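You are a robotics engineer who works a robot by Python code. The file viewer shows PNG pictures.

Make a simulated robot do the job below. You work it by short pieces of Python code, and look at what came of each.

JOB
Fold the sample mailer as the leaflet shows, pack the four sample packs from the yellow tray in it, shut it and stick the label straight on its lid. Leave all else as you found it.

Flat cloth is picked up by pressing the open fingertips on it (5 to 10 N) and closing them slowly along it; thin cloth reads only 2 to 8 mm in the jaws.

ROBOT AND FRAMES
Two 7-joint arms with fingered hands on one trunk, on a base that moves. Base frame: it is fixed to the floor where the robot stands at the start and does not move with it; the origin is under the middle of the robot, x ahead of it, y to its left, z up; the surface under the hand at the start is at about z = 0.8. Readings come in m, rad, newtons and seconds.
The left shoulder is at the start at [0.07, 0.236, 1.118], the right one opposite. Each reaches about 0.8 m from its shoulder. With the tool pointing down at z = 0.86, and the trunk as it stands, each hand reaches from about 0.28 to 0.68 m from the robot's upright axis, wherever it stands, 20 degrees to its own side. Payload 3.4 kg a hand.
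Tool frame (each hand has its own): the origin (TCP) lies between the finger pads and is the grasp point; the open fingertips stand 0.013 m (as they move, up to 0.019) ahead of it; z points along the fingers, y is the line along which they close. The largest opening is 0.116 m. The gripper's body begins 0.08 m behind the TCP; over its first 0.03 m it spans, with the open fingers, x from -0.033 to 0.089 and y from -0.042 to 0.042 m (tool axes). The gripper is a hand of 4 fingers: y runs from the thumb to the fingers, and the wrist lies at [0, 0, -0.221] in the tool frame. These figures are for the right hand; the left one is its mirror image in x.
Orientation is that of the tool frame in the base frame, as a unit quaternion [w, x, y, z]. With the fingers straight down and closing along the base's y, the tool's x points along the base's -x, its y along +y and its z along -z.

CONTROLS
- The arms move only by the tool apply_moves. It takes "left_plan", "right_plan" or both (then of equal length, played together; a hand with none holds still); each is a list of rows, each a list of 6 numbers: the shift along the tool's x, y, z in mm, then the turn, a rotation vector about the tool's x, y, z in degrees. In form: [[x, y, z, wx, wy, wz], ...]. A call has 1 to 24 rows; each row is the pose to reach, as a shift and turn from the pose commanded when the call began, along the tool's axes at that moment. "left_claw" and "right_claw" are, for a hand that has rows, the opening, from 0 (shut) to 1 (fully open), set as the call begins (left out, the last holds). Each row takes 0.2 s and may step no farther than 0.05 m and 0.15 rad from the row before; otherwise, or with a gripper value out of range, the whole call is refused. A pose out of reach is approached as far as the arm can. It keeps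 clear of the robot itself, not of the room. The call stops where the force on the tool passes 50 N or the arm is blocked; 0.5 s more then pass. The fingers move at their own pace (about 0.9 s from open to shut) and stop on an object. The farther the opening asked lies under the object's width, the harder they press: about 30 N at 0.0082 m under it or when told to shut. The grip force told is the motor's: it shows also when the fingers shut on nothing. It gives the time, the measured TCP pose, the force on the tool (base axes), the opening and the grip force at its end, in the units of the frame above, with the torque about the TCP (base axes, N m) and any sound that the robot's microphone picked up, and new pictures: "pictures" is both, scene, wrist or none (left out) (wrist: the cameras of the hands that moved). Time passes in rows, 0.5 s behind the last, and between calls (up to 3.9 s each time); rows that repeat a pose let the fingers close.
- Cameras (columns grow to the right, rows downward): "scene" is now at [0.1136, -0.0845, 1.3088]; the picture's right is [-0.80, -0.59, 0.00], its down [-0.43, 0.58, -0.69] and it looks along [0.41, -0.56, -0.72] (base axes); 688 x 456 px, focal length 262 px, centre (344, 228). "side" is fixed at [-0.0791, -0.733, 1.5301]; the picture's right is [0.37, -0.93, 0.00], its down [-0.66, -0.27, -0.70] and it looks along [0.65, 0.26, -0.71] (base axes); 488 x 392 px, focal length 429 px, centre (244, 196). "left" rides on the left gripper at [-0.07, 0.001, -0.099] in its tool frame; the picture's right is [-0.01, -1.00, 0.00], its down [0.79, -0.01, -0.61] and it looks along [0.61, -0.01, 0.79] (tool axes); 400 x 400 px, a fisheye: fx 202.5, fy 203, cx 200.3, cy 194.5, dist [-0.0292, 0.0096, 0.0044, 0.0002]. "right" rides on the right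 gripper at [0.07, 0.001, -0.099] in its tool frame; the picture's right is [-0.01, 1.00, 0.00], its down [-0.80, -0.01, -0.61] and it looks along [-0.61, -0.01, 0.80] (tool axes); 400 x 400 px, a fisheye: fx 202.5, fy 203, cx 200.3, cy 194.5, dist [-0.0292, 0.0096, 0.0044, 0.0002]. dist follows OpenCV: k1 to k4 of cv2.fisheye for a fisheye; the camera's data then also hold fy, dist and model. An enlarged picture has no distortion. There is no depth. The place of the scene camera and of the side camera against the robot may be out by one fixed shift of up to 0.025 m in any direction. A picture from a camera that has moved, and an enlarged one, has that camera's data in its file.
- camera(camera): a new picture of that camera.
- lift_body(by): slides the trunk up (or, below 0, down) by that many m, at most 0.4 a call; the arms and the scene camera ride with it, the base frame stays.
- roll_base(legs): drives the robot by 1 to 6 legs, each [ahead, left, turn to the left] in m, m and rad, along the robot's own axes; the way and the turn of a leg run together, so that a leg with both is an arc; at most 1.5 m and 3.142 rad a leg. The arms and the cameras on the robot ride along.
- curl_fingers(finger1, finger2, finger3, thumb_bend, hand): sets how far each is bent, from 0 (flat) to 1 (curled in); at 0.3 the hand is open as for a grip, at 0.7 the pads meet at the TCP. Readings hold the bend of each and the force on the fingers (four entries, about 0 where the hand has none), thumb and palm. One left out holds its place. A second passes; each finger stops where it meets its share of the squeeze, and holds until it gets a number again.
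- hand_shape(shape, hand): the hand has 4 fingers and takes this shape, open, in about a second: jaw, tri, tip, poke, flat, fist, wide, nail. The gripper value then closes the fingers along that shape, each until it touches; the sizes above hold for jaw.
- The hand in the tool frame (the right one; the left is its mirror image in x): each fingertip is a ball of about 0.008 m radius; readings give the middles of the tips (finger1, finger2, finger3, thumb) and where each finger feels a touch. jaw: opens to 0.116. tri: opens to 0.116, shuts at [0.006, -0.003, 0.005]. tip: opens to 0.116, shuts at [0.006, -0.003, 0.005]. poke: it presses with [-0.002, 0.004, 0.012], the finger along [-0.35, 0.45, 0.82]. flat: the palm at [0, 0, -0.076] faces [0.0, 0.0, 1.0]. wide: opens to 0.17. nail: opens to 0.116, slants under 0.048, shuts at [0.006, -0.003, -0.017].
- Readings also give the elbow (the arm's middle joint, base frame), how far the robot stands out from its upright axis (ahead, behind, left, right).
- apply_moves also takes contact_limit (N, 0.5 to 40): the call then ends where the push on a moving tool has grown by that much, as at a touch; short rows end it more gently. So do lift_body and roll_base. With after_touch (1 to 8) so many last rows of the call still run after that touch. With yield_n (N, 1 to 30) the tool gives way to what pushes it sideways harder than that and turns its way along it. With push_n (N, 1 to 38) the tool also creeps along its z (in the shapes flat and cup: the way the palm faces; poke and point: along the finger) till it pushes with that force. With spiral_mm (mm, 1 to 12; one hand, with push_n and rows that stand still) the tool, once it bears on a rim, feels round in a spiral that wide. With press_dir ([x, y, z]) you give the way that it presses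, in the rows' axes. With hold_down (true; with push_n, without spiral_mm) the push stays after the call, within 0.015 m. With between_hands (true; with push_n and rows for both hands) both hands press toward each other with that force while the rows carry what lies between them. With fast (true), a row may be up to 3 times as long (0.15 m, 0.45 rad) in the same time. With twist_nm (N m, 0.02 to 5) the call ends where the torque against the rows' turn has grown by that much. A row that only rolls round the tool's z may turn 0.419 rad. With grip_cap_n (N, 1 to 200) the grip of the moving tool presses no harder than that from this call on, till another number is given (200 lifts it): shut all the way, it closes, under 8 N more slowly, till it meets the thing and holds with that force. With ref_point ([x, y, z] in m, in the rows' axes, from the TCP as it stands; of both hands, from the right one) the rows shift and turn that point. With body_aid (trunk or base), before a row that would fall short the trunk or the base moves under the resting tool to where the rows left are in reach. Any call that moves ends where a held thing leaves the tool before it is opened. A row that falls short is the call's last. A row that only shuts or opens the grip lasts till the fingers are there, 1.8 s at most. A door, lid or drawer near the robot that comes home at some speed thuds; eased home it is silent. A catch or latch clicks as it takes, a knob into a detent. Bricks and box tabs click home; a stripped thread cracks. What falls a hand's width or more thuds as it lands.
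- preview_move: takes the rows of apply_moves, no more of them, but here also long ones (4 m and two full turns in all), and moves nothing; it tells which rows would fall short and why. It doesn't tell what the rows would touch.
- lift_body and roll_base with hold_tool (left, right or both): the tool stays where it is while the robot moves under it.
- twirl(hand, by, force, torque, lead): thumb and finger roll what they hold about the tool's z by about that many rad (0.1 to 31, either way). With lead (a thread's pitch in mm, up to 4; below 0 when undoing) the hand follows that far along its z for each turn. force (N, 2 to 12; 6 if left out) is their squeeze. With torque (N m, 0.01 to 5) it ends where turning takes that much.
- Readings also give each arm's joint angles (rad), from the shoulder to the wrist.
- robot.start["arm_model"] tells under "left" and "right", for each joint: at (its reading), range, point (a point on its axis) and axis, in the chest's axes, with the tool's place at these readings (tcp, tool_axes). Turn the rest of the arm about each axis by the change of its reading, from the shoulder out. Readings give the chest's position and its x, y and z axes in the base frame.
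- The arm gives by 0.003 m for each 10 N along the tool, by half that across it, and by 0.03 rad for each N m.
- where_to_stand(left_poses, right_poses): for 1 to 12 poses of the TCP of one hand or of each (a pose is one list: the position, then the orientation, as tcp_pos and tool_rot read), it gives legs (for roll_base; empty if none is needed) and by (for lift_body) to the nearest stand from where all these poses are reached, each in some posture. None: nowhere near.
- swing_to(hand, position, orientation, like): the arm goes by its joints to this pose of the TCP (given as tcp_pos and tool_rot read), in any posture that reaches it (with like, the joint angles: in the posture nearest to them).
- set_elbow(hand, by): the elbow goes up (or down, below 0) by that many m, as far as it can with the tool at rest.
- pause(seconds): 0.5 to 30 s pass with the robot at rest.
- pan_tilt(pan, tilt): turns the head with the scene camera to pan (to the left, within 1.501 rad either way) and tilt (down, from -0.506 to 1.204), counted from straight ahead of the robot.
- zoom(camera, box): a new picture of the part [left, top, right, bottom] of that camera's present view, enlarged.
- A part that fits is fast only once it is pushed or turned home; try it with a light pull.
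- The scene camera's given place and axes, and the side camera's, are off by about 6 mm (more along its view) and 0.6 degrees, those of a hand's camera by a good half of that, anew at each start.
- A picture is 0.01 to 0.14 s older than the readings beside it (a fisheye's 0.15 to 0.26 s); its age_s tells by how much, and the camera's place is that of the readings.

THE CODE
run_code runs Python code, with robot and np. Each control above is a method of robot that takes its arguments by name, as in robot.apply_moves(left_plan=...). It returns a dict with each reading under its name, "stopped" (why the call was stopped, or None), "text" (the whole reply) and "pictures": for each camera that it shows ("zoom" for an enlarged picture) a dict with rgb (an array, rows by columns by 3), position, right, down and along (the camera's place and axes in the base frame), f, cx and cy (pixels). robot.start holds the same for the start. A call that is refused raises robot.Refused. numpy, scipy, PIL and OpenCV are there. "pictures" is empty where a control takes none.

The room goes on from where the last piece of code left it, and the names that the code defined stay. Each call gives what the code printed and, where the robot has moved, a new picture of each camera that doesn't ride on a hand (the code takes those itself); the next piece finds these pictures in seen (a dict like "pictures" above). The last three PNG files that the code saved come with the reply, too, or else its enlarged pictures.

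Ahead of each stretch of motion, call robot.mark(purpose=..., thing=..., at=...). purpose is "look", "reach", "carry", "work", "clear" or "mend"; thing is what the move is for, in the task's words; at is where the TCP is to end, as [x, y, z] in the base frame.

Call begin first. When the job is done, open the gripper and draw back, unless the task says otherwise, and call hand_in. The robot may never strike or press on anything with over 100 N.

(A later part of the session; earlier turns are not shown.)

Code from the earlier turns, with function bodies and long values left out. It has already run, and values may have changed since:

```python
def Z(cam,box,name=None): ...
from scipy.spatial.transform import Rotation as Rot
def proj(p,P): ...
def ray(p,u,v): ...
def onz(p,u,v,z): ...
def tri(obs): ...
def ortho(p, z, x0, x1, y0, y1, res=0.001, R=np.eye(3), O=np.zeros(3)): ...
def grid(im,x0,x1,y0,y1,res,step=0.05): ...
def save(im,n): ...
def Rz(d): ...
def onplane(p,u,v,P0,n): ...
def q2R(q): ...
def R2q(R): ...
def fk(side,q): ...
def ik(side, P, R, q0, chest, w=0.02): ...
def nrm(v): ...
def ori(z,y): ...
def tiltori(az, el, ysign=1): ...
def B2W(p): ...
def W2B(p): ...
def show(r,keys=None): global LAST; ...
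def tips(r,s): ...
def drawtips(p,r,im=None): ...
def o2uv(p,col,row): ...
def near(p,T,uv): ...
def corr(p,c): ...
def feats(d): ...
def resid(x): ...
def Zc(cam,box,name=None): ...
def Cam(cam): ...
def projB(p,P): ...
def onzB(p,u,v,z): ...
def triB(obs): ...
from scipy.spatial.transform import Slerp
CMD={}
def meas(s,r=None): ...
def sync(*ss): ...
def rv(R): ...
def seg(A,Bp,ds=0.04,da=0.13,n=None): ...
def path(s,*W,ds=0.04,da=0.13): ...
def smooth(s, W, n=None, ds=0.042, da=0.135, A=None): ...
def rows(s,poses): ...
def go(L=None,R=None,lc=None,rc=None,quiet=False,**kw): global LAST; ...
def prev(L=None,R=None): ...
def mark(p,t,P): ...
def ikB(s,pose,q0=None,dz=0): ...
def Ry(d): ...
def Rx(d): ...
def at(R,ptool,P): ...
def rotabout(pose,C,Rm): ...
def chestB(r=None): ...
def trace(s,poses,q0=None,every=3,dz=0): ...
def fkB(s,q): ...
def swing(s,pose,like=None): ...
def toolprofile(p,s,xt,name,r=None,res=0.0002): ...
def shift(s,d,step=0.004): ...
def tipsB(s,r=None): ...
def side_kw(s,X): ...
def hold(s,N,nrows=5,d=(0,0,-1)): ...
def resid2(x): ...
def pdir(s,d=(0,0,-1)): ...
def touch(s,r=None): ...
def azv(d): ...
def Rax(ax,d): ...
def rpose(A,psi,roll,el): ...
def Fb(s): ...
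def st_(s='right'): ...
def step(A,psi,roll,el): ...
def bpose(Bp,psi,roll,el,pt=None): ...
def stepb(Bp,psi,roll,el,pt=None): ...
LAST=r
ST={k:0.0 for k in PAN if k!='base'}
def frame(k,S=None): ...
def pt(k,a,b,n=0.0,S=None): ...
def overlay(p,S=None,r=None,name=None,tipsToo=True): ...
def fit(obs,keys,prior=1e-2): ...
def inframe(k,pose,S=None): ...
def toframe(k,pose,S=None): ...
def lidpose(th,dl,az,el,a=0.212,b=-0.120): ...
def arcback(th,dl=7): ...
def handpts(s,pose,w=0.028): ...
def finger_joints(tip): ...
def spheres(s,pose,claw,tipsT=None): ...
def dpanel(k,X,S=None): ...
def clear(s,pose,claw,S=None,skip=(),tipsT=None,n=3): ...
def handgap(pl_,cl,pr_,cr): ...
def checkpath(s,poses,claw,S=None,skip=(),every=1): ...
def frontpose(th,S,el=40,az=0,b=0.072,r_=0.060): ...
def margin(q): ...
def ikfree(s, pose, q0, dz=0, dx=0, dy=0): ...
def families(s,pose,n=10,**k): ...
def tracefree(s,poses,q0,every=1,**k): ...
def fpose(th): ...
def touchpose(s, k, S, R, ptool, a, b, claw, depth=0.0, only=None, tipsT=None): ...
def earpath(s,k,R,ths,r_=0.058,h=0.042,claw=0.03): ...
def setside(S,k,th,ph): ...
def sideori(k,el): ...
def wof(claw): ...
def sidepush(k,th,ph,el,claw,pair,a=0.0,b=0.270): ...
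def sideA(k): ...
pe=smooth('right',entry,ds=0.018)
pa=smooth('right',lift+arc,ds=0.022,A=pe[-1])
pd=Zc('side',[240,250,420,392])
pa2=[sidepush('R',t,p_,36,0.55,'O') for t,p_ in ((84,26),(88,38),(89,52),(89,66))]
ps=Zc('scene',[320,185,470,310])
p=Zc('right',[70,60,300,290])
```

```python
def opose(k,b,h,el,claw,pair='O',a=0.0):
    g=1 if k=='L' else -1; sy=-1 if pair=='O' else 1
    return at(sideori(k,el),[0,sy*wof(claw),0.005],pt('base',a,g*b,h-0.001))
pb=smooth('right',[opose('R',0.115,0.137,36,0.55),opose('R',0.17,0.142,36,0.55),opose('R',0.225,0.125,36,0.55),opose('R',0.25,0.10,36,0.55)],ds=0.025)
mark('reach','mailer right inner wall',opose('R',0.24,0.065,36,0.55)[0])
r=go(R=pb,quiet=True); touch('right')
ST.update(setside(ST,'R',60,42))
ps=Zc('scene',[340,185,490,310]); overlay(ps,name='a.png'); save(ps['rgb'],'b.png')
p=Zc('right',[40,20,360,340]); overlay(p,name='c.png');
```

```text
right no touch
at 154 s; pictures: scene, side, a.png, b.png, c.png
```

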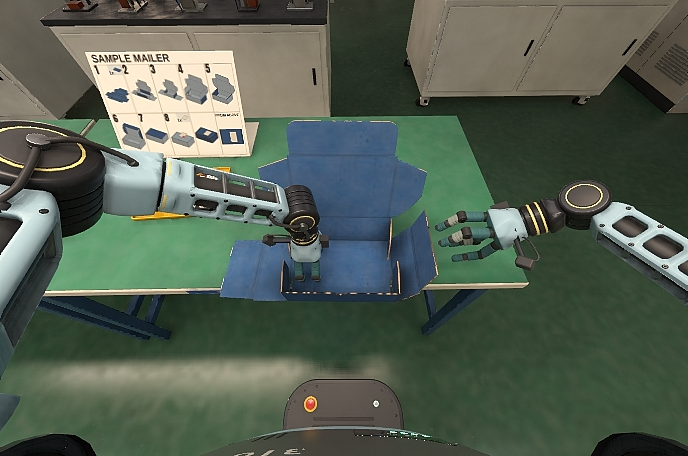

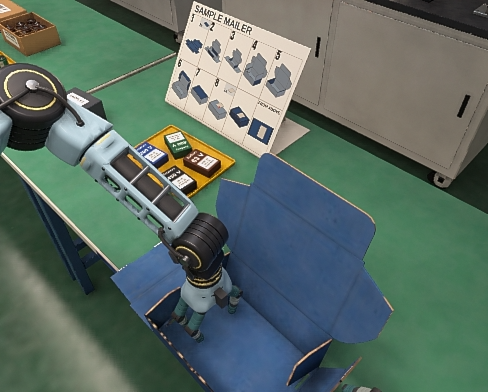

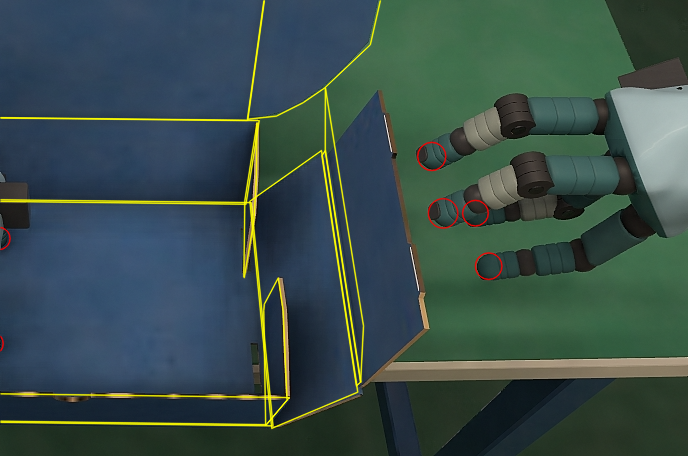

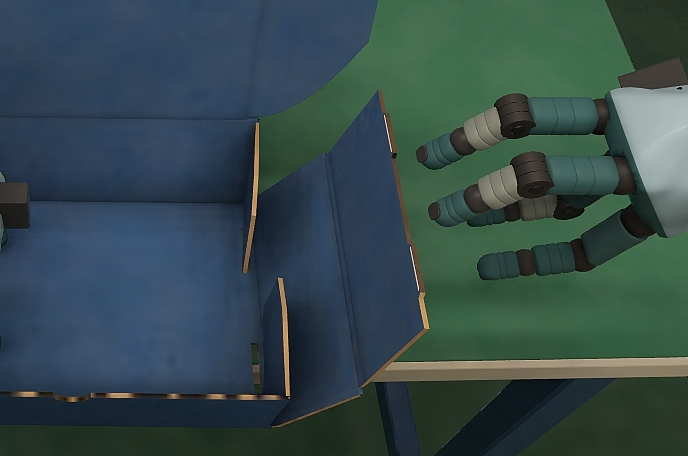

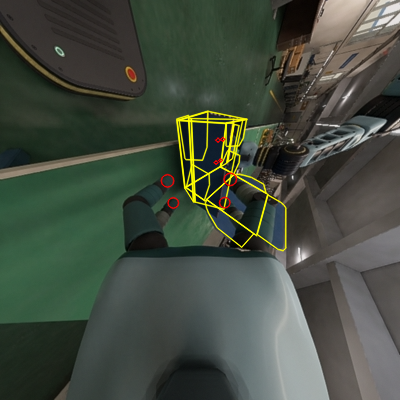

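```python
ST.update(spineR=11,innerR=11)
fit([(ps,'sideR',-.086,-.209,360,396),(ps,'sideR',.086,-.209,324,153),(ps,'innerR',-.079,-.2905,426,329),(ps,'innerR',.079,-.2905,378,92),(ps,'earFR',-.144,-.2065,281,279),(ps,'front',-.163,-.126,287,398),(ps,'earBR',.091,-.2065,246,272),(ps,'back',.165,-.126,257,119)],['sideR','spineR','innerR','earFR','front','earBR','back'],prior=0.03)
def inbase(P): R,t=frame('base'); return np.round(R.T@(P-t)+[0,0,0.001],4)
def rollplan(k,th0,ph0):
    s='right' if k=='R' else 'left'
    K=[(th0,ph0,30),(72,30,30),(84,40,34),(89,55,42),(90,70,50),(90,85,58),(90,100,67),(90,113,76),(90,124,84)]
    return K,[sidepush(k,t,p_,e_,0.55,'I',b=0.272) for t,p_,e_ in K]
K,roll=rollplan('R',ST['sideR'],ST['spineR']+ST['innerR'])
O=np.array([0,-wof(0.55),0.005]); I=np.array([0,wof(0.55),0.005])
for (t,p_,e_),p in zip(K,roll):
    print(t,p_,e_,'I',inbase(p[0]+p[1]@I),'O',inbase(p[0]+p[1]@O),clear('right',p,0.55,setside(ST,'R',t,p_),n=4),handgap(meas('left'),0.55,p,0.55))
```

```text
{'sideR': 58.0, 'spineR': -15.6, 'innerR': 38.8, 'earFR': 85.8, 'front': 82.8, 'earBR': 96.5, 'back': 72.1} res mm [ 0.8 -1.8  0.4 -0.9 -0.2 -0.2  0.3 -0.9  0.  -0.4  1.4  0.  -0.1  0.9
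  1.  -1.4]
57.98437369785062 23.211734082611414 30 I [-0.     -0.1922  0.1285] O [-0.     -0.2321  0.0593] [(-0.0, 'innerR', 'tip0'), (47.8, 'spineR', 'tip0'), (50.8, 'table', 'tip2'), (51.3, 'sideR', 'tip2')] (201.4, 'box', 'tip1')
72 30 30 I [-0.     -0.1523  0.1399] O [-0.     -0.1922  0.0708] [(-0.0, 'innerR', 'tip0'), (28.7, 'sideR', 'tip3'), (28.7, 'spineR', 'tip3'), (51.1, 'earFR', 'tip3')] (162.4, 'box', 'tip1')
84 40 34 I [-0.    -0.113  0.138] O [-0.     -0.1576  0.0719] [(-0.0, 'innerR', 'tip0'), (10.5, 'sideR', 'tip3'), (11.3, 'spineR', 'tip3'), (16.6, 'earFR', 'tip3')] (123.2, 'box', 'tip1')
89 55 42 I [ 0.     -0.0884  0.1267] O [ 0.     -0.1417  0.0674] [(0.0, 'innerR', 'tip0'), (0.8, 'earFR', 'tip3'), (1.1, 'sideR', 'tip3'), (6.8, 'spineR', 'tip3')] (97.9, 'box', 'tip1')
90 70 50 I [-0.     -0.0764  0.1136] O [-0.     -0.1376  0.0623] [(-3.3, 'earFR', 'tip3'), (-1.9, 'sideR', 'tip3'), (-0.0, 'innerR', 'tip0'), (9.8, 'spineR', 'tip2')] (86.3, 'box', 'tip1')
90 85 58 I [-0.     -0.0702  0.0992] O [-0.     -0.1378  0.0569] [(-3.0, 'earFR', 'tip3'), (-1.7, 'sideR', 'tip3'), (0.0, 'innerR', 'tip0'), (11.3, 'earBR', 'tip2')] (79.7, 'box', 'tip1')
90 100 67 I [-0.     -0.0677  0.0837] O [-0.     -0.1412  0.0525] [(0.0, 'innerR', 'tip0'), (0.4, 'earFR', 'tip3'), (1.7, 'sideR', 'tip3'), (14.5, 'earBR', 'tip2')] (79.0, 'box', 'tip1')
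90 113 76 I [ 0.     -0.0689  0.0703] O [ 0.     -0.1463  0.051 ] [(-0.0, 'innerR', 'tip1'), (5.5, 'earFR', 'tip3'), (6.8, 'sideR', 'tip2'), (19.5, 'earBR', 'tip2')] (73.2, 'box', 'pip1')
90 124 84 I [ 0.     -0.0721  0.0593] O [-0.     -0.1515  0.051 ] [(-0.0, 'innerR', 'tip0'), (10.7, 'earFR', 'tip3'), (12.0, 'sideR', 'tip3'), (22.6, 'spineR', 'dip3')] (69.9, 'box', 'pip1')
at 154 s; pictures: none, as the robot has not moved
```

```python
def rollplan(k,th0,ph0):
    K=[(th0,ph0,30),(72,30,30),(84,40,35),(89,55,45),(90,70,56),(90,85,64),(90,100,71),(90,113,77),(90,124,83)]
    return K,[sidepush(k,t,p_,e_,0.55,'I',b=0.272) for t,p_,e_ in K]
ST.update(setside(ST,'R',58,23))
K,roll=rollplan('R',58,23)
pre=(roll[0][0]+[0,-0.012,0.006],roll[0][1])
p1=smooth('right',[pre]+roll[1:7],ds=0.018,da=0.11); print(len(p1))
checkpath('right',p1[:4],0.55)
mark('work','mailer right inner wall (roll it in)',p1[-1][0])
r=go(R=p1); touch('right')
ST.update(setside(ST,'R',90,100))
ps=Zc('scene',[320,185,470,310]); overlay(ps,name='a.png'); save(ps['rgb'],'b.png')
p=Zc('left',[60,130,340,400]); save(p['rgb'],'c.png');
```

```text
13
0 [-0.178 -0.238  0.912] [(9.4, 'innerR', 'tip0'), (63.8, 'spineR', 'tip2')]
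1 [-0.177 -0.237  0.902] [(10.6, 'innerR', 'tip0'), (56.8, 'table', 'tip2')]
2 [-0.177 -0.225  0.904] [(-1.1, 'innerR', 'tip0'), (49.1, 'spineR', 'tip3')]
3 [-0.177 -0.204  0.906] [(-4.4, 'innerR', 'dip1'), (28.0, 'spineR', 'tip2')]
t 157.6 stopped None
left P [-0.1623  0.0662  0.8168] z [ 0.  0. -1.] y [-1.    0.03 -0.  ] F [ 1.5  0.3 19.8] w 0.0645 g 0.2 ff [5.2, 6.2, 1.3, 0.0, 6.9, 0.0]
right P [-0.1733 -0.1159  0.8774] z [ 0.02  0.33 -0.94] y [0.03 0.94 0.33] F [-0.6 -0.9  6. ] w 0.0644 g 0.1 ff [4.0, 1.4, 0.1, 0.0, 0.0, 0.0]
  > right joints allow a turn about the tool's z of: [4.363, -2.443]
right 0 rel tool [ 0.1 -2.   6.7] rel B [-0.   0.3 -7. ] abs [-0.1917 -0.0743  0.8793] N 4.0
right 1 rel tool [ 0.3 -2.7  6.6] rel B [-0.2 -0.4 -7.1] abs [-0.1531 -0.077   0.8798] N 1.4
at 158 s; pictures: scene, side, a.png, b.png, c.png
```

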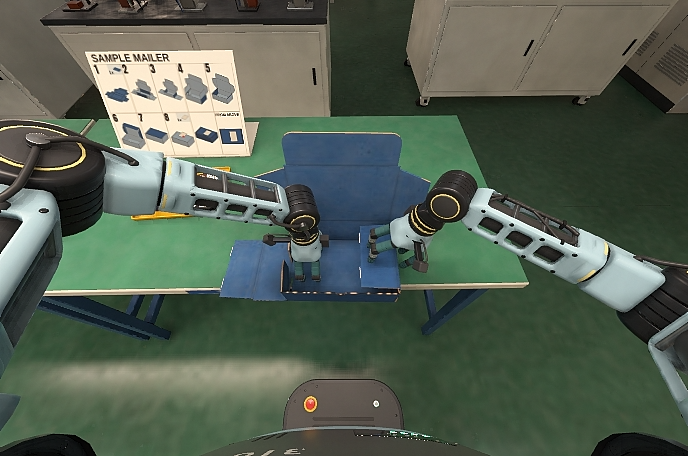

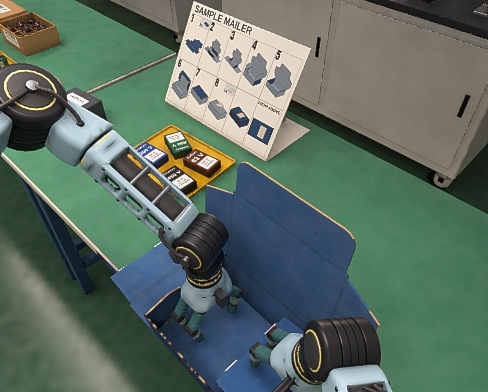

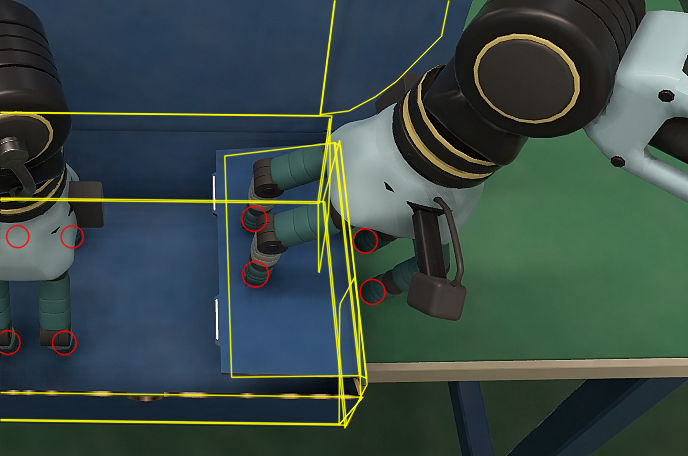

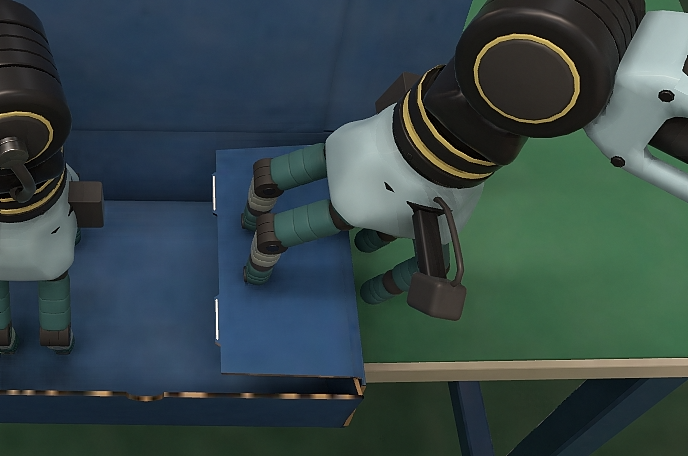

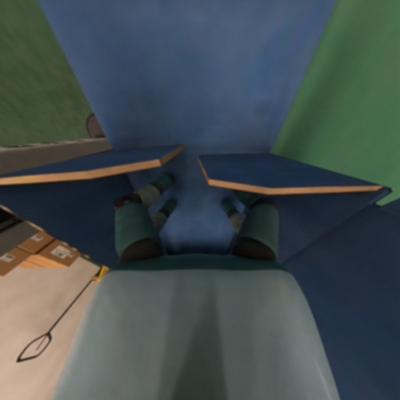

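```python
ST['back']=85
p2=smooth('right',roll[7:],ds=0.008,da=0.06); print(len(p2))
r=go(R=p2,contact_limit=9); touch('right')
ST.update(setside(ST,'R',90,122))
ps=Zc('scene',[320,205,440,305]); overlay(ps,name='a.png'); save(ps['rgb'],'b.png')
p=Zc('right',[70,60,330,320]); overlay(p,name='c.png');
```

```text
4
t 158.7 stopped stopped in row 3 (right hand): the force on the tool changed by as much as was asked; the commanded pose now lies on the row's line, as far along as the tool got
left P [-0.1625  0.0663  0.8166] z [ 0. -0. -1.] y [-1.    0.02 -0.  ] F [ 1.3 -0.1 18.1] w 0.0633 g 0.1 ff [8.2, 4.8, 5.5, 0.0, 0.1, 0.0]
right P [-0.1723 -0.1154  0.8756] z [ 0.02  0.28 -0.96] y [0.03 0.96 0.28] F [-2.1  0.2  4.4] w 0.0635 g 0.1 ff [3.8, 1.2, 0.0, 0.1, 0.1, 0.1]
  > right joints allow a turn about the tool's z of: [4.363, -2.443]
  > stopped in row 3 (right hand): the force on the tool changed by as much as was asked; the commanded pose now lies on the row's line, as far along as the tool got
right 0 rel tool [ 0.2 -1.7  6.7] rel B [-0.1  0.3 -6.9] abs [-0.1899 -0.0764  0.8755] N 3.8
right 1 rel tool [ 0.1 -2.7  6. ] rel B [-0.  -0.9 -6.5] abs [-0.1532 -0.0786  0.8759] N 1.2
at 159 s; pictures: scene, side, a.png, b.png, c.png
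```

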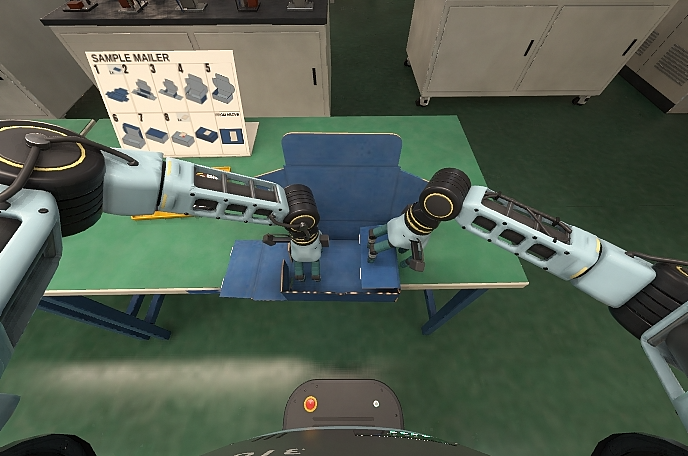

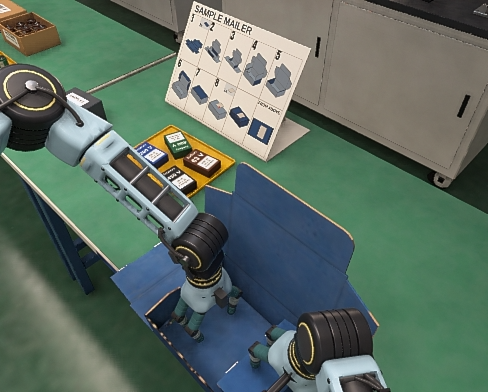

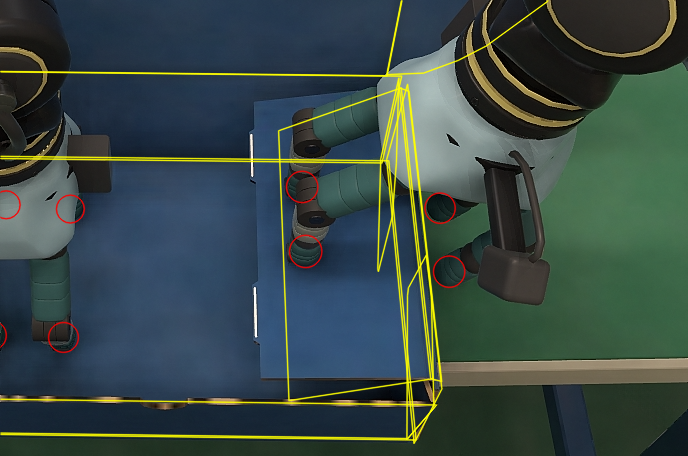

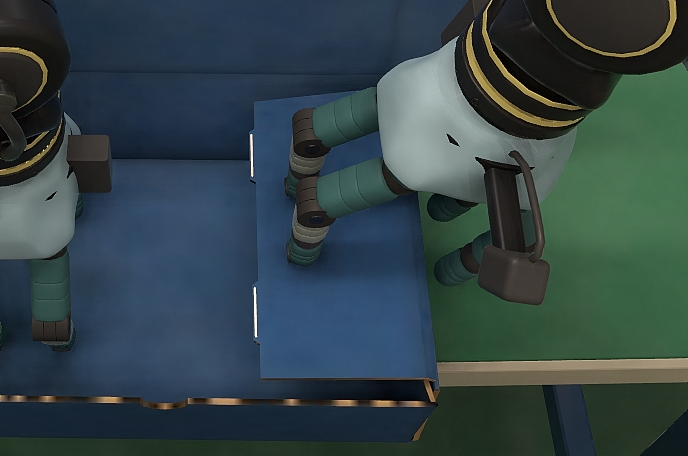

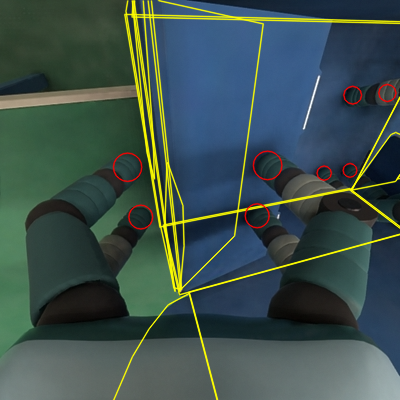

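```python
ST.update(setside(ST,'R',91,96))
pl_=Zc('left',[60,130,340,400]); ps=Zc('scene',[240,115,460,310]); pd=Zc('side',[120,150,390,392])
ST['earBL']=100
overlay(pl_,name='a.png'); overlay(ps,name='b.png'); overlay(pd,name='c.png');
```

```text
at 159 s; pictures: a.png, b.png, c.png
```

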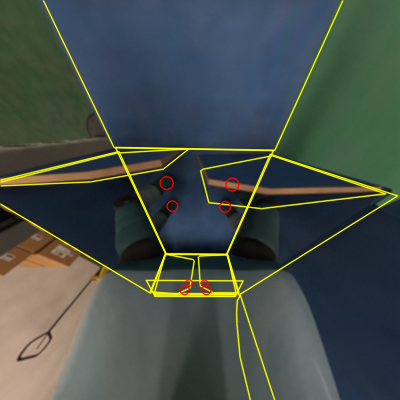

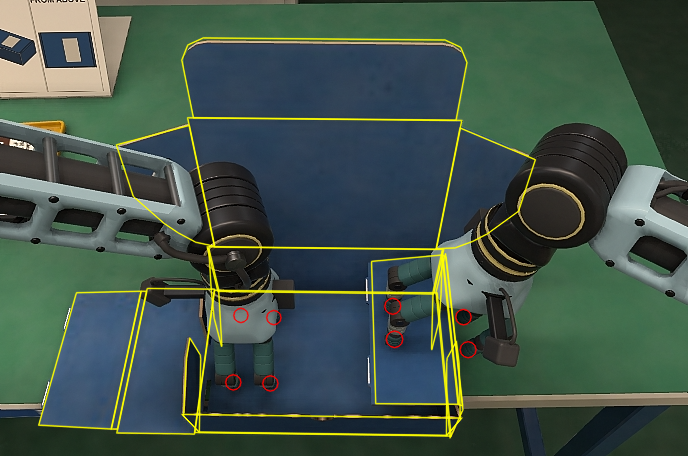

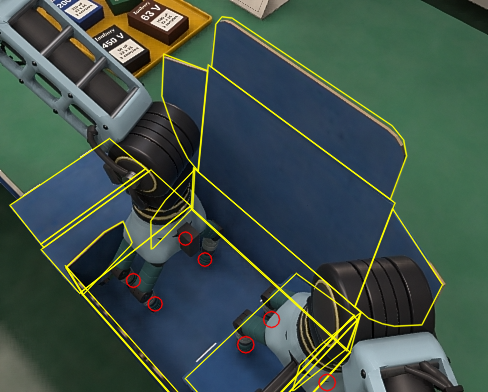

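```python
ST.update(earBL=91,earFL=83,back=85)
RP=Rz(ST['yaw'])@ori([np.cos(np.radians(75)),0,-np.sin(np.radians(75))],[0,-1,0])
EP=at(RP,[0,0,0.005],pt('earBL',0.0845+0.044,0.126+0.050))
print(inbase(EP[0]+EP[1]@[0.019,0,0.005]),inbase(EP[0]+EP[1]@[-0.019,0,0.005]))
P,R=meas('left'); CMD['left']=(P-[0,0,0.005],R); Rm=Slerp([0,1],Rot.from_matrix([R,RP]))
W=[(P+[0,0,0.04],R),(P+[-0.003,0.012,0.085],Rm(0.25).as_matrix()),(EP[0]+[-0.012,-0.008,0.062],Rm(0.8).as_matrix()),(EP[0]+[-0.009,0,0.045],RP)]
pl=smooth('left',W,da=0.14); print(len(pl))
for i,p in enumerate(pl+[EP]): print(i,np.round(p[0],3),clear('left',p,0.55,n=2),handgap(p,0.55,meas('right'),0.55))
r=prev(L=pl+[EP])
```

```text
[0.0569 0.1251 0.0541] [0.0202 0.1251 0.0443]
13
0 [-0.163  0.066  0.853] [(20.8, 'earBL', 'mid3'), (20.9, 'lid', 'pip2')] (74.1, 'box', 'pip1')
1 [-0.163  0.068  0.875] [(15.2, 'earBL', 'tip3'), (23.3, 'lid', 'pip2')] (81.7, 'box', 'pip1')
2 [-0.165  0.073  0.892] [(7.9, 'earBL', 'tip3'), (26.7, 'lid', 'pip2')] (94.4, 'box', 'pip1')
3 [-0.166  0.078  0.901] [(9.5, 'earBL', 'tip3'), (29.8, 'lid', 'pip2')] (98.1, 'pip1', 'pip0')
4 [-0.164  0.082  0.905] [(13.3, 'earBL', 'tip3'), (31.3, 'lid', 'pip2')] (96.9, 'pip1', 'pip0')
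5 [-0.161  0.087  0.909] [(18.4, 'earBL', 'tip3'), (31.6, 'lid', 'pip2')] (96.5, 'pip1', 'pip0')
6 [-0.157  0.092  0.911] [(23.8, 'earBL', 'tip3'), (31.5, 'dustL', 'pip2')] (97.6, 'pip1', 'pip0')
7 [-0.152  0.096  0.914] [(25.4, 'earBL', 'tip2'), (30.2, 'dustL', 'tip2')] (100.3, 'pip1', 'pip0')
8 [-0.147  0.101  0.915] [(28.4, 'earBL', 'tip2'), (28.6, 'dustL', 'tip2')] (104.0, 'pip1', 'pip1')
9 [-0.143  0.105  0.916] [(28.6, 'dustL', 'tip2'), (32.3, 'earBL', 'tip2')] (106.3, 'pip1', 'pip1')
10 [-0.141  0.109  0.915] [(30.6, 'dustL', 'tip2'), (36.0, 'earBL', 'tip2')] (109.6, 'pip1', 'pip1')
11 [-0.139  0.112  0.909] [(33.1, 'dustL', 'tip2'), (35.6, 'earBL', 'tip2')] (112.7, 'pip1', 'pip1')
12 [-0.138  0.115  0.899] [(32.7, 'earFL', 'tip3'), (34.3, 'earBL', 'tip0')] (116.4, 'pip0', 'pip0')
13 [-0.129  0.115  0.854] [(22.6, 'back', 'tip1'), (26.8, 'dustL', 'box')] (119.5, 'pip0', 'tip1')
every row is in reach
left fingertips at the last pose, as now bent (base frame): [[0.283, -0.514, 0.841], [0.317, -0.529, 0.85], [0.349, -0.458, 0.851], [0.316, -0.44, 0.841]]
at 159 s; pictures: scene, side
```

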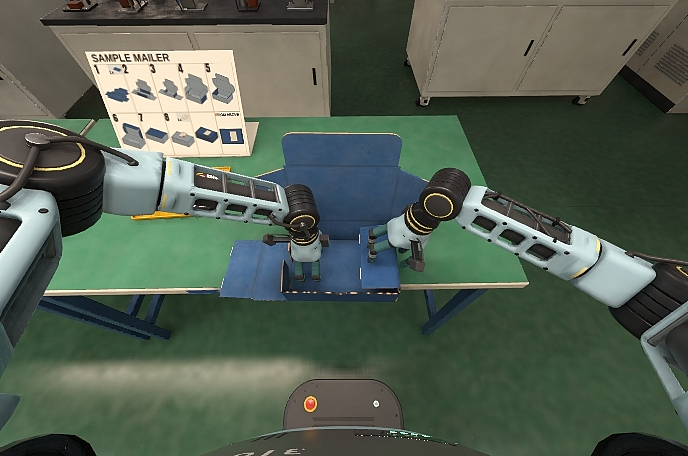

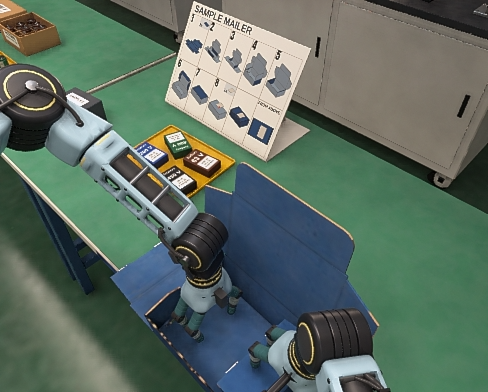

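```python
mark('mend','mailer back wall (hold it upright by its left ear)',EP[0])
r=go(L=pl); 
CMD['left']=(meas('left')[0],CMD['left'][1])
ps=Zc('scene',[240,175,420,310]); overlay(ps,name='a.png')
pl_=Zc('left',[90,70,310,290]); overlay(pl_,name='b.png');
```

```text
OFF left [-0.001  -0.0003 -0.0057] [0.    0.003 0.001]
t 162.6 stopped None
left P [-0.1393  0.1151  0.8933] z [ 0.26 -0.01 -0.97] y [-0.03 -1.    0.  ] F [-0.  -0.8  0.6] w 0.0646 g 0.0 ff [0.0, 0.0, 0.0, 0.0, 0.0, 0.0]
right P [-0.1722 -0.1163  0.8751] z [ 0.02  0.28 -0.96] y [0.03 0.96 0.28] F [-0.5 -0.7  0.8] w 0.064 g 0.0 ff [1.2, 0.6, 0.0, 0.0, 0.0, 0.0]
  > left joints allow a turn about the tool's z of: [6.109, 0.0]
at 163 s; pictures: scene, side, a.png, b.png
```

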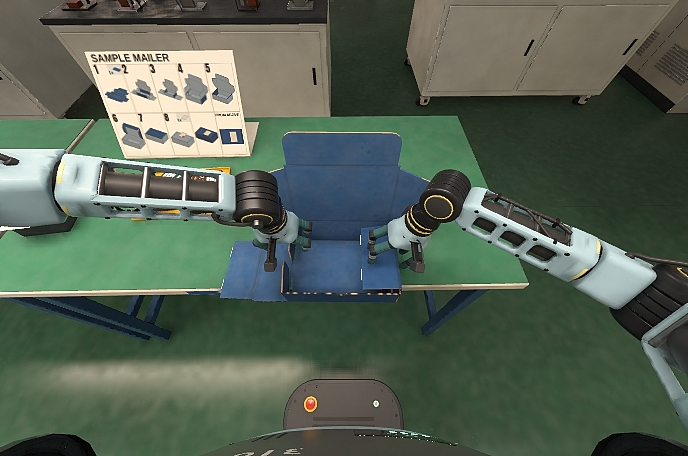

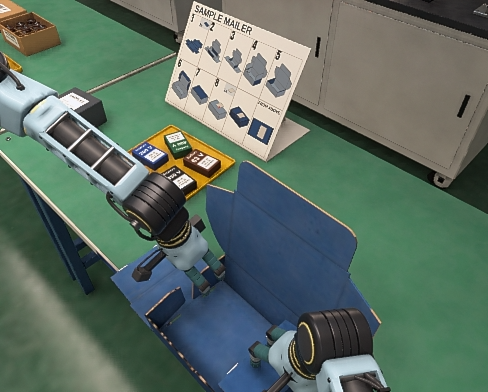

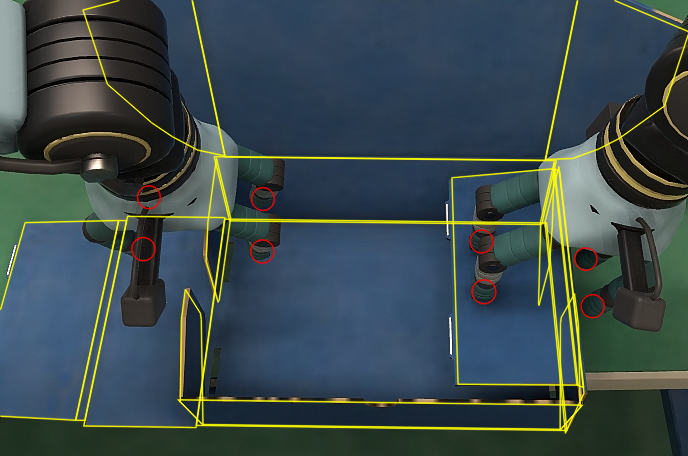

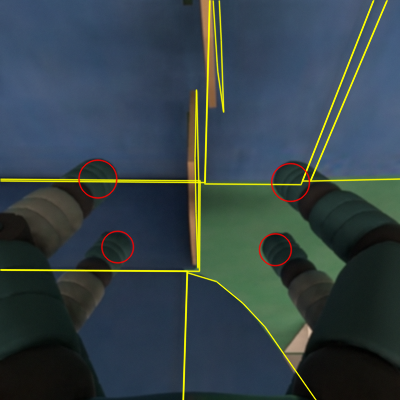

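```python
ST['b']-=0.002
EP=at(RP,[0,0,0.005],pt('earBL',0.0845+0.044,0.126+0.050)); print(EP[0])
r=go(L=path('left',EP,ds=0.015),lc=0.3,quiet=True)
r=go(L=[EP]*2,lc=0.0,grip_cap_n=14); print(np.round(tipsB('left'),4))
Cb=pt('base',0.0845,0); axb=frame('base')[0][:,1]
tg=[rotabout(EP,Cb,Rax(axb,-d)) for d in (2,4,6)]
mark('mend','mailer back wall (hold it upright by its left ear)',tg[-1][0])
r=go(L=tg,quiet=True); print(Fb('left'))
r=hold('left',10,5)
ST['back']=91
ps=Zc('scene',[240,115,460,310]); overlay(ps,name='a.png');
```

```text
[-0.12936859  0.11339916  0.85401932]
t 165.8 stopped None
left P [-0.1287  0.1149  0.8552] z [ 0.26 -0.01 -0.97] y [-0.03 -1.   -0.  ] F [0.2 0.6 0.2] w 0.0001 g 14.2 ff [13.7, 12.7, 12.8, 0.1, 13.6, 0.0]
right P [-0.1723 -0.1161  0.875 ] z [ 0.02  0.28 -0.96] y [0.03 0.96 0.28] F [-0.6 -0.2  1.5] w 0.0637 g 0.1 ff [0.8, 0.6, 0.0, 0.0, 0.0, 0.0]
  > left joints allow a turn about the tool's z of: [6.109, -0.175]
[[-0.1464  0.109   0.8455]
 [-0.1089  0.1063  0.8569]
 [-0.1089  0.1212  0.8558]
 [-0.1441  0.1232  0.8469]]
[0.2399771  0.20593929 0.3       ]
t 168.4 stopped None
left P [-0.1358  0.1141  0.8472] z [ 0.37 -0.01 -0.93] y [-0.03 -1.   -0.  ] F [-4.   0.3  9. ] w 0.0002 g 14.2 ff [14.2, 15.0, 14.7, 0.0, 14.3, 0.0]
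right P [-0.1722 -0.1169  0.8758] z [ 0.02  0.28 -0.96] y [0.03 0.96 0.28] F [0.7 0.6 1.6] w 0.0637 g 0.1 ff [0.6, 0.5, 0.0, 0.0, 0.0, 0.0]
  > left joints allow a turn about the tool's z of: [6.283, -0.698]
at 168 s; pictures: scene, side, a.png
```

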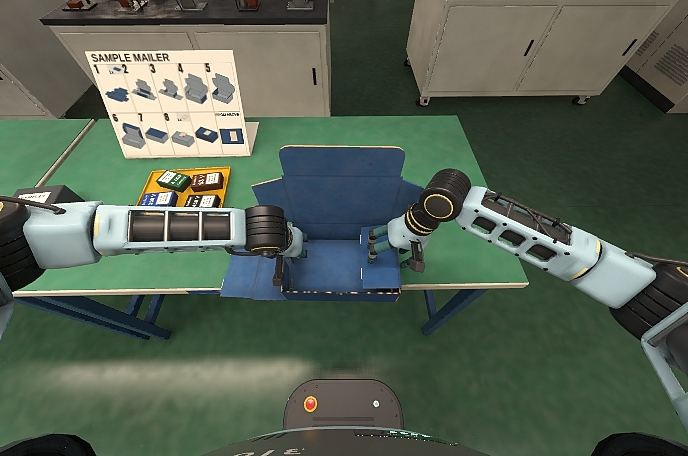

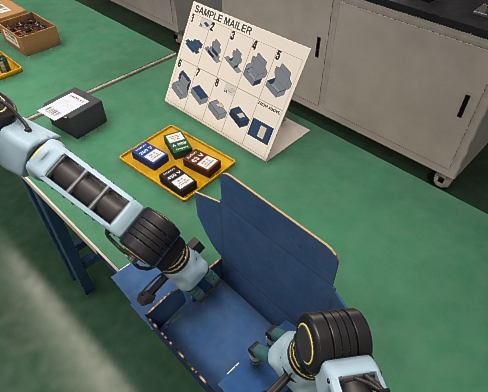

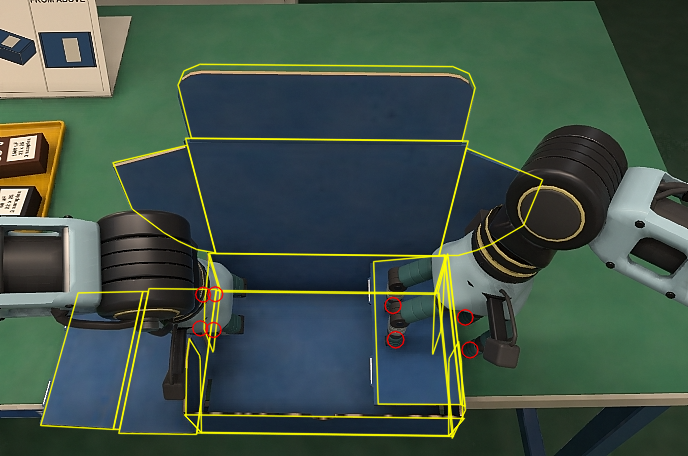

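```python
ST['b']+=0.001; ST['lid']=0
K,roll=rollplan('R',58,23)
p2=smooth('right',roll[7:],ds=0.008,da=0.06); print(len(p2))
mark('work','mailer right inner wall (roll it in)',p2[-1][0])
r=go(R=p2,contact_limit=9); touch('right')
ST.update(setside(ST,'R',90,122))
ps=Zc('scene',[320,205,440,305]); overlay(ps,name='a.png'); save(ps['rgb'],'b.png')
p=Zc('right',[70,60,330,320]); overlay(p,name='c.png');
```

```text
3
t 169.8 stopped None
left P [-0.1354  0.1132  0.8452] z [ 0.37 -0.01 -0.93] y [-0.03 -1.   -0.  ] F [-3.3  1.8  9.1] w 0.0003 g 14.0 ff [14.1, 15.1, 15.2, 0.0, 14.1, 0.0]
right P [-0.1748 -0.1223  0.8588] z [-0.    0.12 -0.99] y [0.04 0.99 0.12] F [1.  0.6 1.7] w 0.0633 g 0.1 ff [0.9, 1.0, 0.0, 0.0, 0.0, 0.0]
  > right joints allow a turn about the tool's z of: [4.189, -2.618]
right 0 rel tool [ 0.4 -2.8  6.1] rel B [-0.5 -2.  -6.4] abs [-0.1931 -0.0841  0.8535] N 0.9
right 1 rel tool [-0.4 -4.3  5.5] rel B [ 0.2 -3.6 -6. ] abs [-0.1546 -0.0861  0.8532] N 1.0
at 170 s; pictures: scene, side, a.png, b.png, c.png
```

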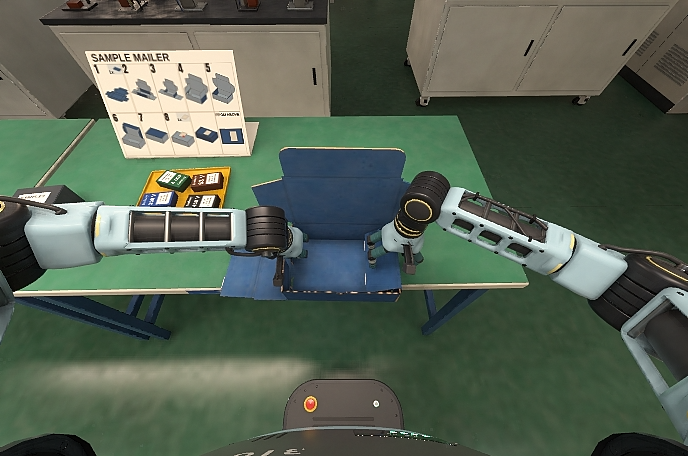

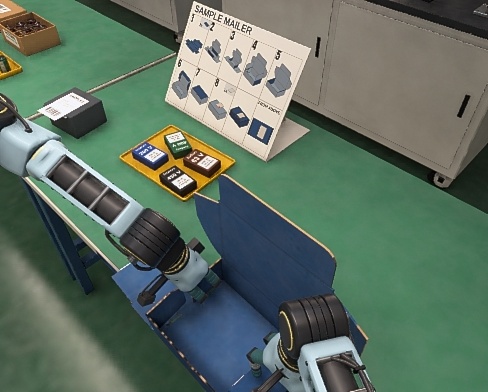

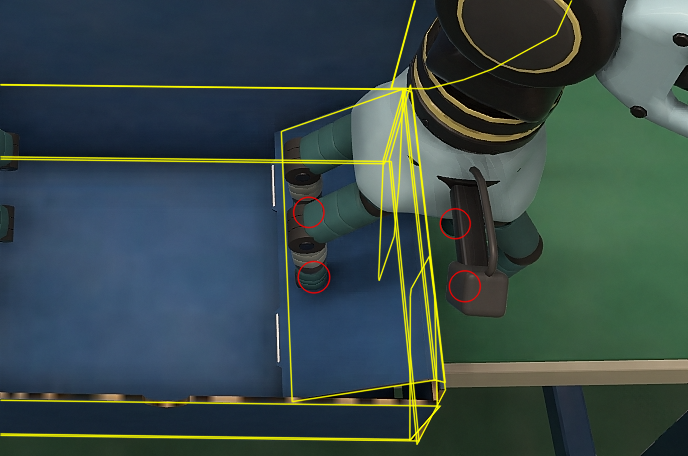

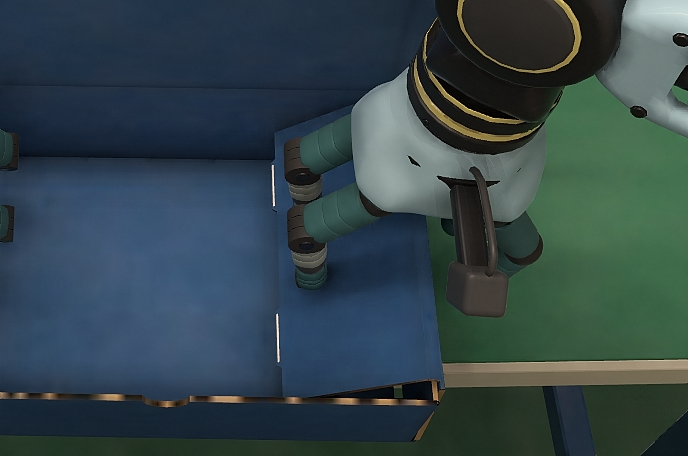

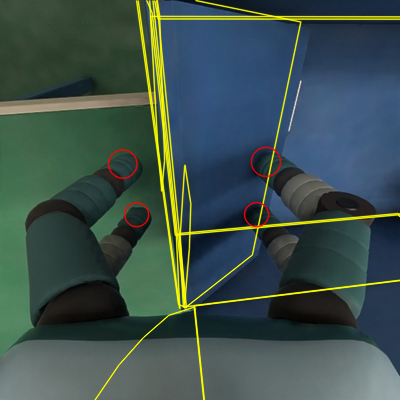

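```python
def pinchpose(k,bc,h,el=90):
    g=1 if k=='L' else -1
    return at(sideori(k,el),[0,0,0.005],pt('base',0,g*bc,h-0.001))
for claw,bc,h in ((0.40,0.112,0.042),(0.25,0.120,0.030),(0.14,0.125,0.025)):
    r=go(R=path('right',pinchpose('R',bc,h),ds=0.01,da=0.08),rc=claw,grip_cap_n=25,quiet=True)
    print(claw,np.round(Fb('right'),1),r['right_finger forces'],r['right_gripper_width'],[l for l in r['text'].split('\n') if 'sound' in l or 'click' in l]); touch('right')
ST.update(setside(ST,'R',90,172))
ps=Zc('scene',[340,215,440,305]); overlay(ps,name='a.png'); save(ps['rgb'],'b.png')
p=Zc('right',[100,50,300,250]); save(p['rgb'],'c.png');
```

```text
0.4 [-0.1  1.9  1.2] [0.7, 1.0, 0.2, 0.0, 0.0, 0.0] 0.046 []
right 0 rel tool [ 0.  -5.4  6. ] rel B [-0.2 -5.4 -6. ] abs [-0.1928 -0.0921  0.835 ] N 0.7
right 1 rel tool [ 0.3 -5.4  5.4] rel B [-0.5 -5.4 -5.4] abs [-0.1557 -0.0938  0.8351] N 1.0
t 172.1 stopped stopped in row 2 (right hand): the held thing left the tool; the commanded pose is now the measured one
left P [-0.1352  0.1134  0.845 ] z [ 0.37 -0.01 -0.93] y [-0.03 -1.   -0.  ] F [-2.7  0.4  9.7] w 0.0003 g 14.0 ff [14.6, 14.1, 15.1, 0.0, 14.2, 0.0]
right P [-0.1751 -0.1311  0.8346] z [-0.01 -0.01 -1.  ] y [ 0.04  1.   -0.01] F [-0.5 -2.   0.4] w 0.0238 g 11.3 ff [4.8, 4.4, 6.6, 0.1, 5.1, 0.0]
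  > right joints allow a turn about the tool's z of: [4.189, -2.618]
  > stopped in row 2 (right hand): the held thing left the tool; the commanded pose is now the measured one
0.25 [-0.5 -2.   0.4] [4.8, 4.4, 6.6, 0.1, 5.1, 0.0] 0.0238 []
right 0 rel tool [ 0.9 -6.6  1. ] rel B [-1.1 -6.6 -0.9] abs [-0.194  -0.1186  0.8306] N 4.8
right 1 rel tool [ 0.3 -5.3  2. ] rel B [-0.5 -5.3 -1.9] abs [-0.1562 -0.1194  0.8289] N 4.4
right 2 rel tool [ 0.2  5.5 -0.7] rel B [0.  5.5 0.6] abs [-0.1561 -0.1415  0.8317] N 6.6
right 3 rel tool [-0.6  5.2 -0.1] rel B [0.8 5.2 0. ] abs [-0.193  -0.1401  0.8315] N 0.1
0.14 [-2.  -3.7  2.3] [8.5, 8.2, 11.6, 0.0, 8.2, 0.0] 0.019 []
right 0 rel tool [ 0.3 -6.   0.2] rel B [-0.5 -6.  -0.2] abs [-0.1932 -0.1283  0.8308] N 8.5
right 1 rel tool [ 0.  -4.2  0.1] rel B [-0.1 -4.2 -0.1] abs [-0.1549 -0.1288  0.8311] N 8.2
right 2 rel tool [ 0.6  4.5 -0.2] rel B [-0.5  4.5  0.2] abs [-0.1558 -0.1391  0.8309] N 11.6
right 3 rel tool [-0.5  6.1 -0.6] rel B [0.7 6.1 0.6] abs [-0.1914 -0.137   0.8316] N 0.0
at 173 s; pictures: scene, side, a.png, b.png, c.png
```

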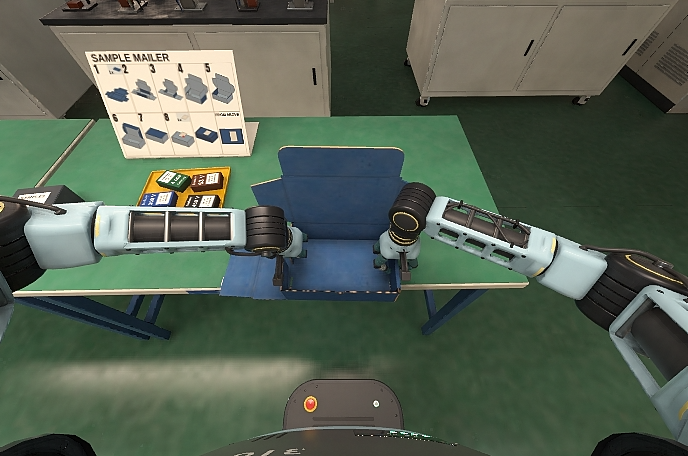

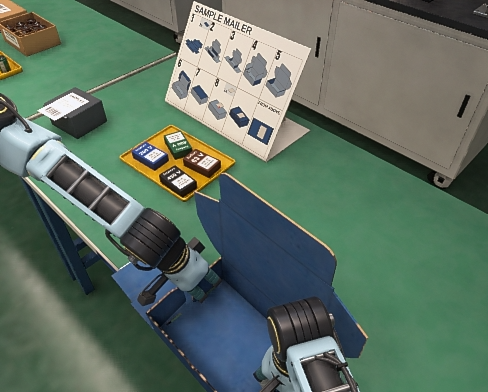

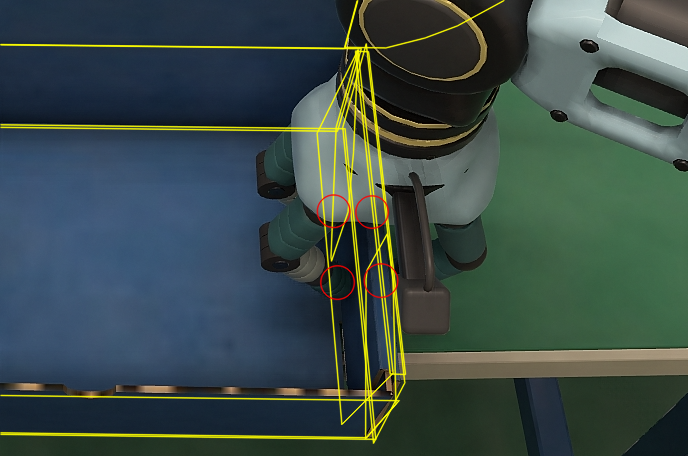

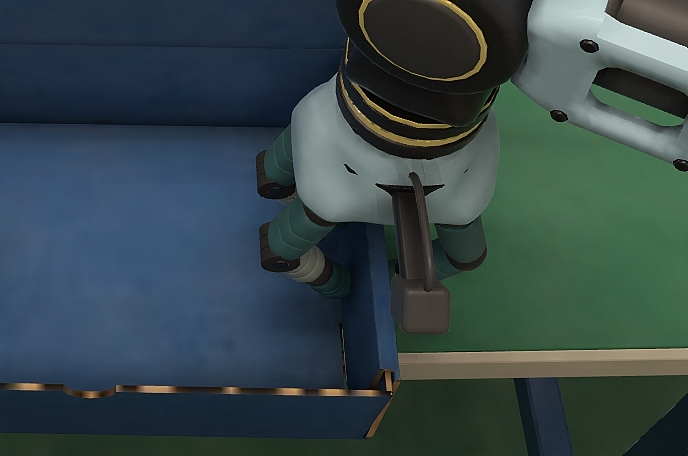

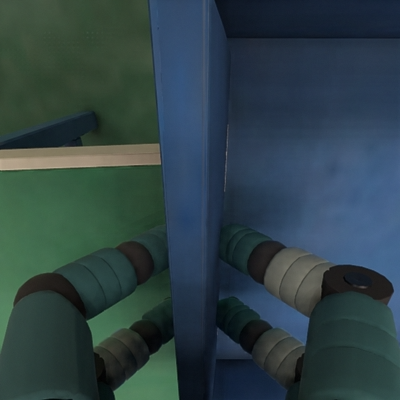

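```python
print(LAST['text'])
a=Zc('scene',[378,265,410,303],'a.png'); b=Zc('right',[180,90,240,165],'b.png')
```

```text
time: 173.1
left_tcp_pos: [0.3108, -0.4845, 0.8457]
left_tool_rot: [0.038, 0.961, -0.203, 0.182]
left_contact_force: [-2.0, 2.4, 11.2]
left_still pressing with: 10
left_torque: [-0.07, -0.13, 0.08]
left_gripper_width: 0.0003
left_grasp_force: 14.0
left_shape: jaw
left_bend: [0.71, 0.71, 0.71, 0.71]
left_finger forces: [14.7, 12.8, 15.2, 0.1, 13.9, 0.0]
left_fingertips: [[-0.0189, 0.0075, 0.0053], [0.0188, 0.0059, 0.0034], [0.0188, -0.0072, 0.004], [-0.0173, -0.0078, 0.0039]]
left_touch: [[-0.0196, 0.002, 0.0053], [0.0188, 0.0009, 0.0028], [0.019, -0.0022, 0.0045], [-0.0175, -0.0013, 0.0039]]
left_joint angles: [1.299, 0.717, -1.862, 1.932, -2.349, 1.147, 3.026]
left_elbow: [0.2489, -0.1701, 1.1695]
right_tcp_pos: [0.1803, -0.6992, 0.832]
right_tool_rot: [0.002, 0.206, 0.979, 0.0]
right_contact_force: [-3.3, -2.7, 2.3]
right_torque: [-0.08, -0.05, -0.09]
right_gripper_width: 0.019
right_grasp_force: 14.9
right_shape: jaw
right_bend: [0.7, 0.7, 0.7, 0.65]
right_finger forces: [8.5, 8.2, 11.6, 0.0, 8.2, 0.0]
right_fingertips: [[0.0189, 0.0108, 0.0009], [-0.0191, 0.0095, 0.0009], [-0.0191, -0.0095, 0.0014], [0.0177, -0.01, 0.0009]]
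right_touch: [[0.0192, 0.0048, 0.0011], [-0.0191, 0.0053, 0.001], [-0.0185, -0.005, 0.0012], [0.0172, -0.0039, 0.0003]]
right_joint angles: [0.859, 0.616, -1.283, 1.749, 0.983, -1.518, -0.496]
right_elbow: [-0.0777, -0.8651, 1.0858]
right joints allow a turn about the tool's z of: [4.189, -2.618]
trunk travel left (down, up): [-0.742, 0.198]
robot x, y, heading: [-0.1677, -0.422, -0.402]
stands out: [0.493, 0.263, 0.462, 0.442]
chest position: [-0.1642, -0.4224, 1.2347]
chest axes: [[0.9197, -0.3925, -0.0009], [0.3925, 0.9197, 0.0006], [0.0006, -0.0009, 1.0]]
head pan, tilt: [0.0, 0.977]
at 173 s; pictures: a.png, b.png
```

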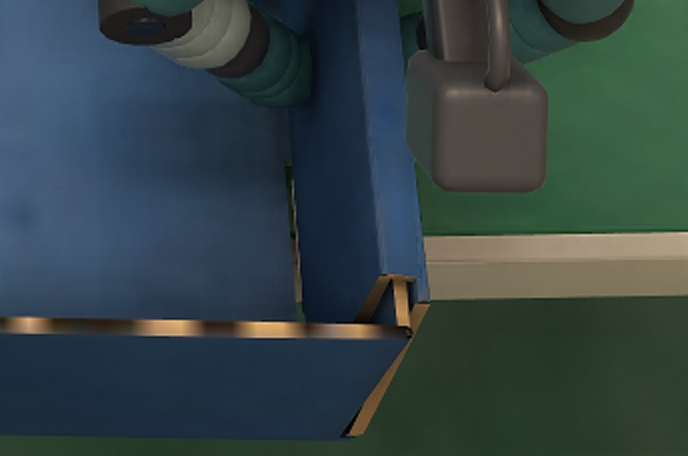

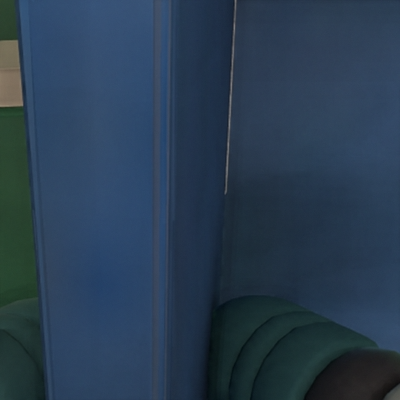

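```python
def extra(r): return {k:v for k,v in r.items() if not k.startswith(('left_','right_')) and k not in ('text','pictures','time','trunk travel left (down, up)','robot x, y, heading','stands out','chest position','chest axes','head pan, tilt')}
r=go(R=[CMD['right']],rc=0.0,grip_cap_n=28); print(extra(r))
r=go(R=[CMD['right']],rc=0.4); print(extra(r))
a=Zc('scene',[370,235,420,303],'a.png'); b=Zc('right',[130,60,290,260],'b.png')
```

```text
t 173.9 stopped None
left P [-0.1344  0.1145  0.8457] z [ 0.37 -0.01 -0.93] y [-0.03 -1.   -0.  ] F [-0.9  1.5 10.2] w 0.0003 g 13.2 ff [14.8, 12.8, 15.0, 0.0, 14.2, 0.1]
right P [-0.1741 -0.1341  0.8323] z [ 0.  0. -1.] y [0.03 1.   0.  ] F [-2.4 -4.2  4.6] w 0.0163 g 25.5 ff [16.2, 15.4, 18.9, 0.1, 16.3, 0.1]
  > right joints allow a turn about the tool's z of: [4.189, -2.618]
{'stopped': None, "right joints allow a turn about the tool's z of": [4.189, -2.618]}
t 176.6 stopped None
left P [-0.1344  0.1147  0.8457] z [ 0.37 -0.01 -0.93] y [-0.03 -1.    0.  ] F [-1.   1.4 11.7] w 0.0002 g 13.7 ff [15.0, 12.6, 14.3, 0.0, 14.3, 0.0]
right P [-0.1752 -0.1357  0.8322] z [ 0.  0. -1.] y [0.03 1.   0.  ] F [0.2 1.2 0. ] w 0.0463 g 0.0 ff [0.0, 0.0, 0.1, 0.0, 0.0, 0.0]
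  > right joints allow a turn about the tool's z of: [4.189, -2.618]
{'stopped': None, "right joints allow a turn about the tool's z of": [4.189, -2.618]}
at 177 s; pictures: scene, side, a.png, b.png
```

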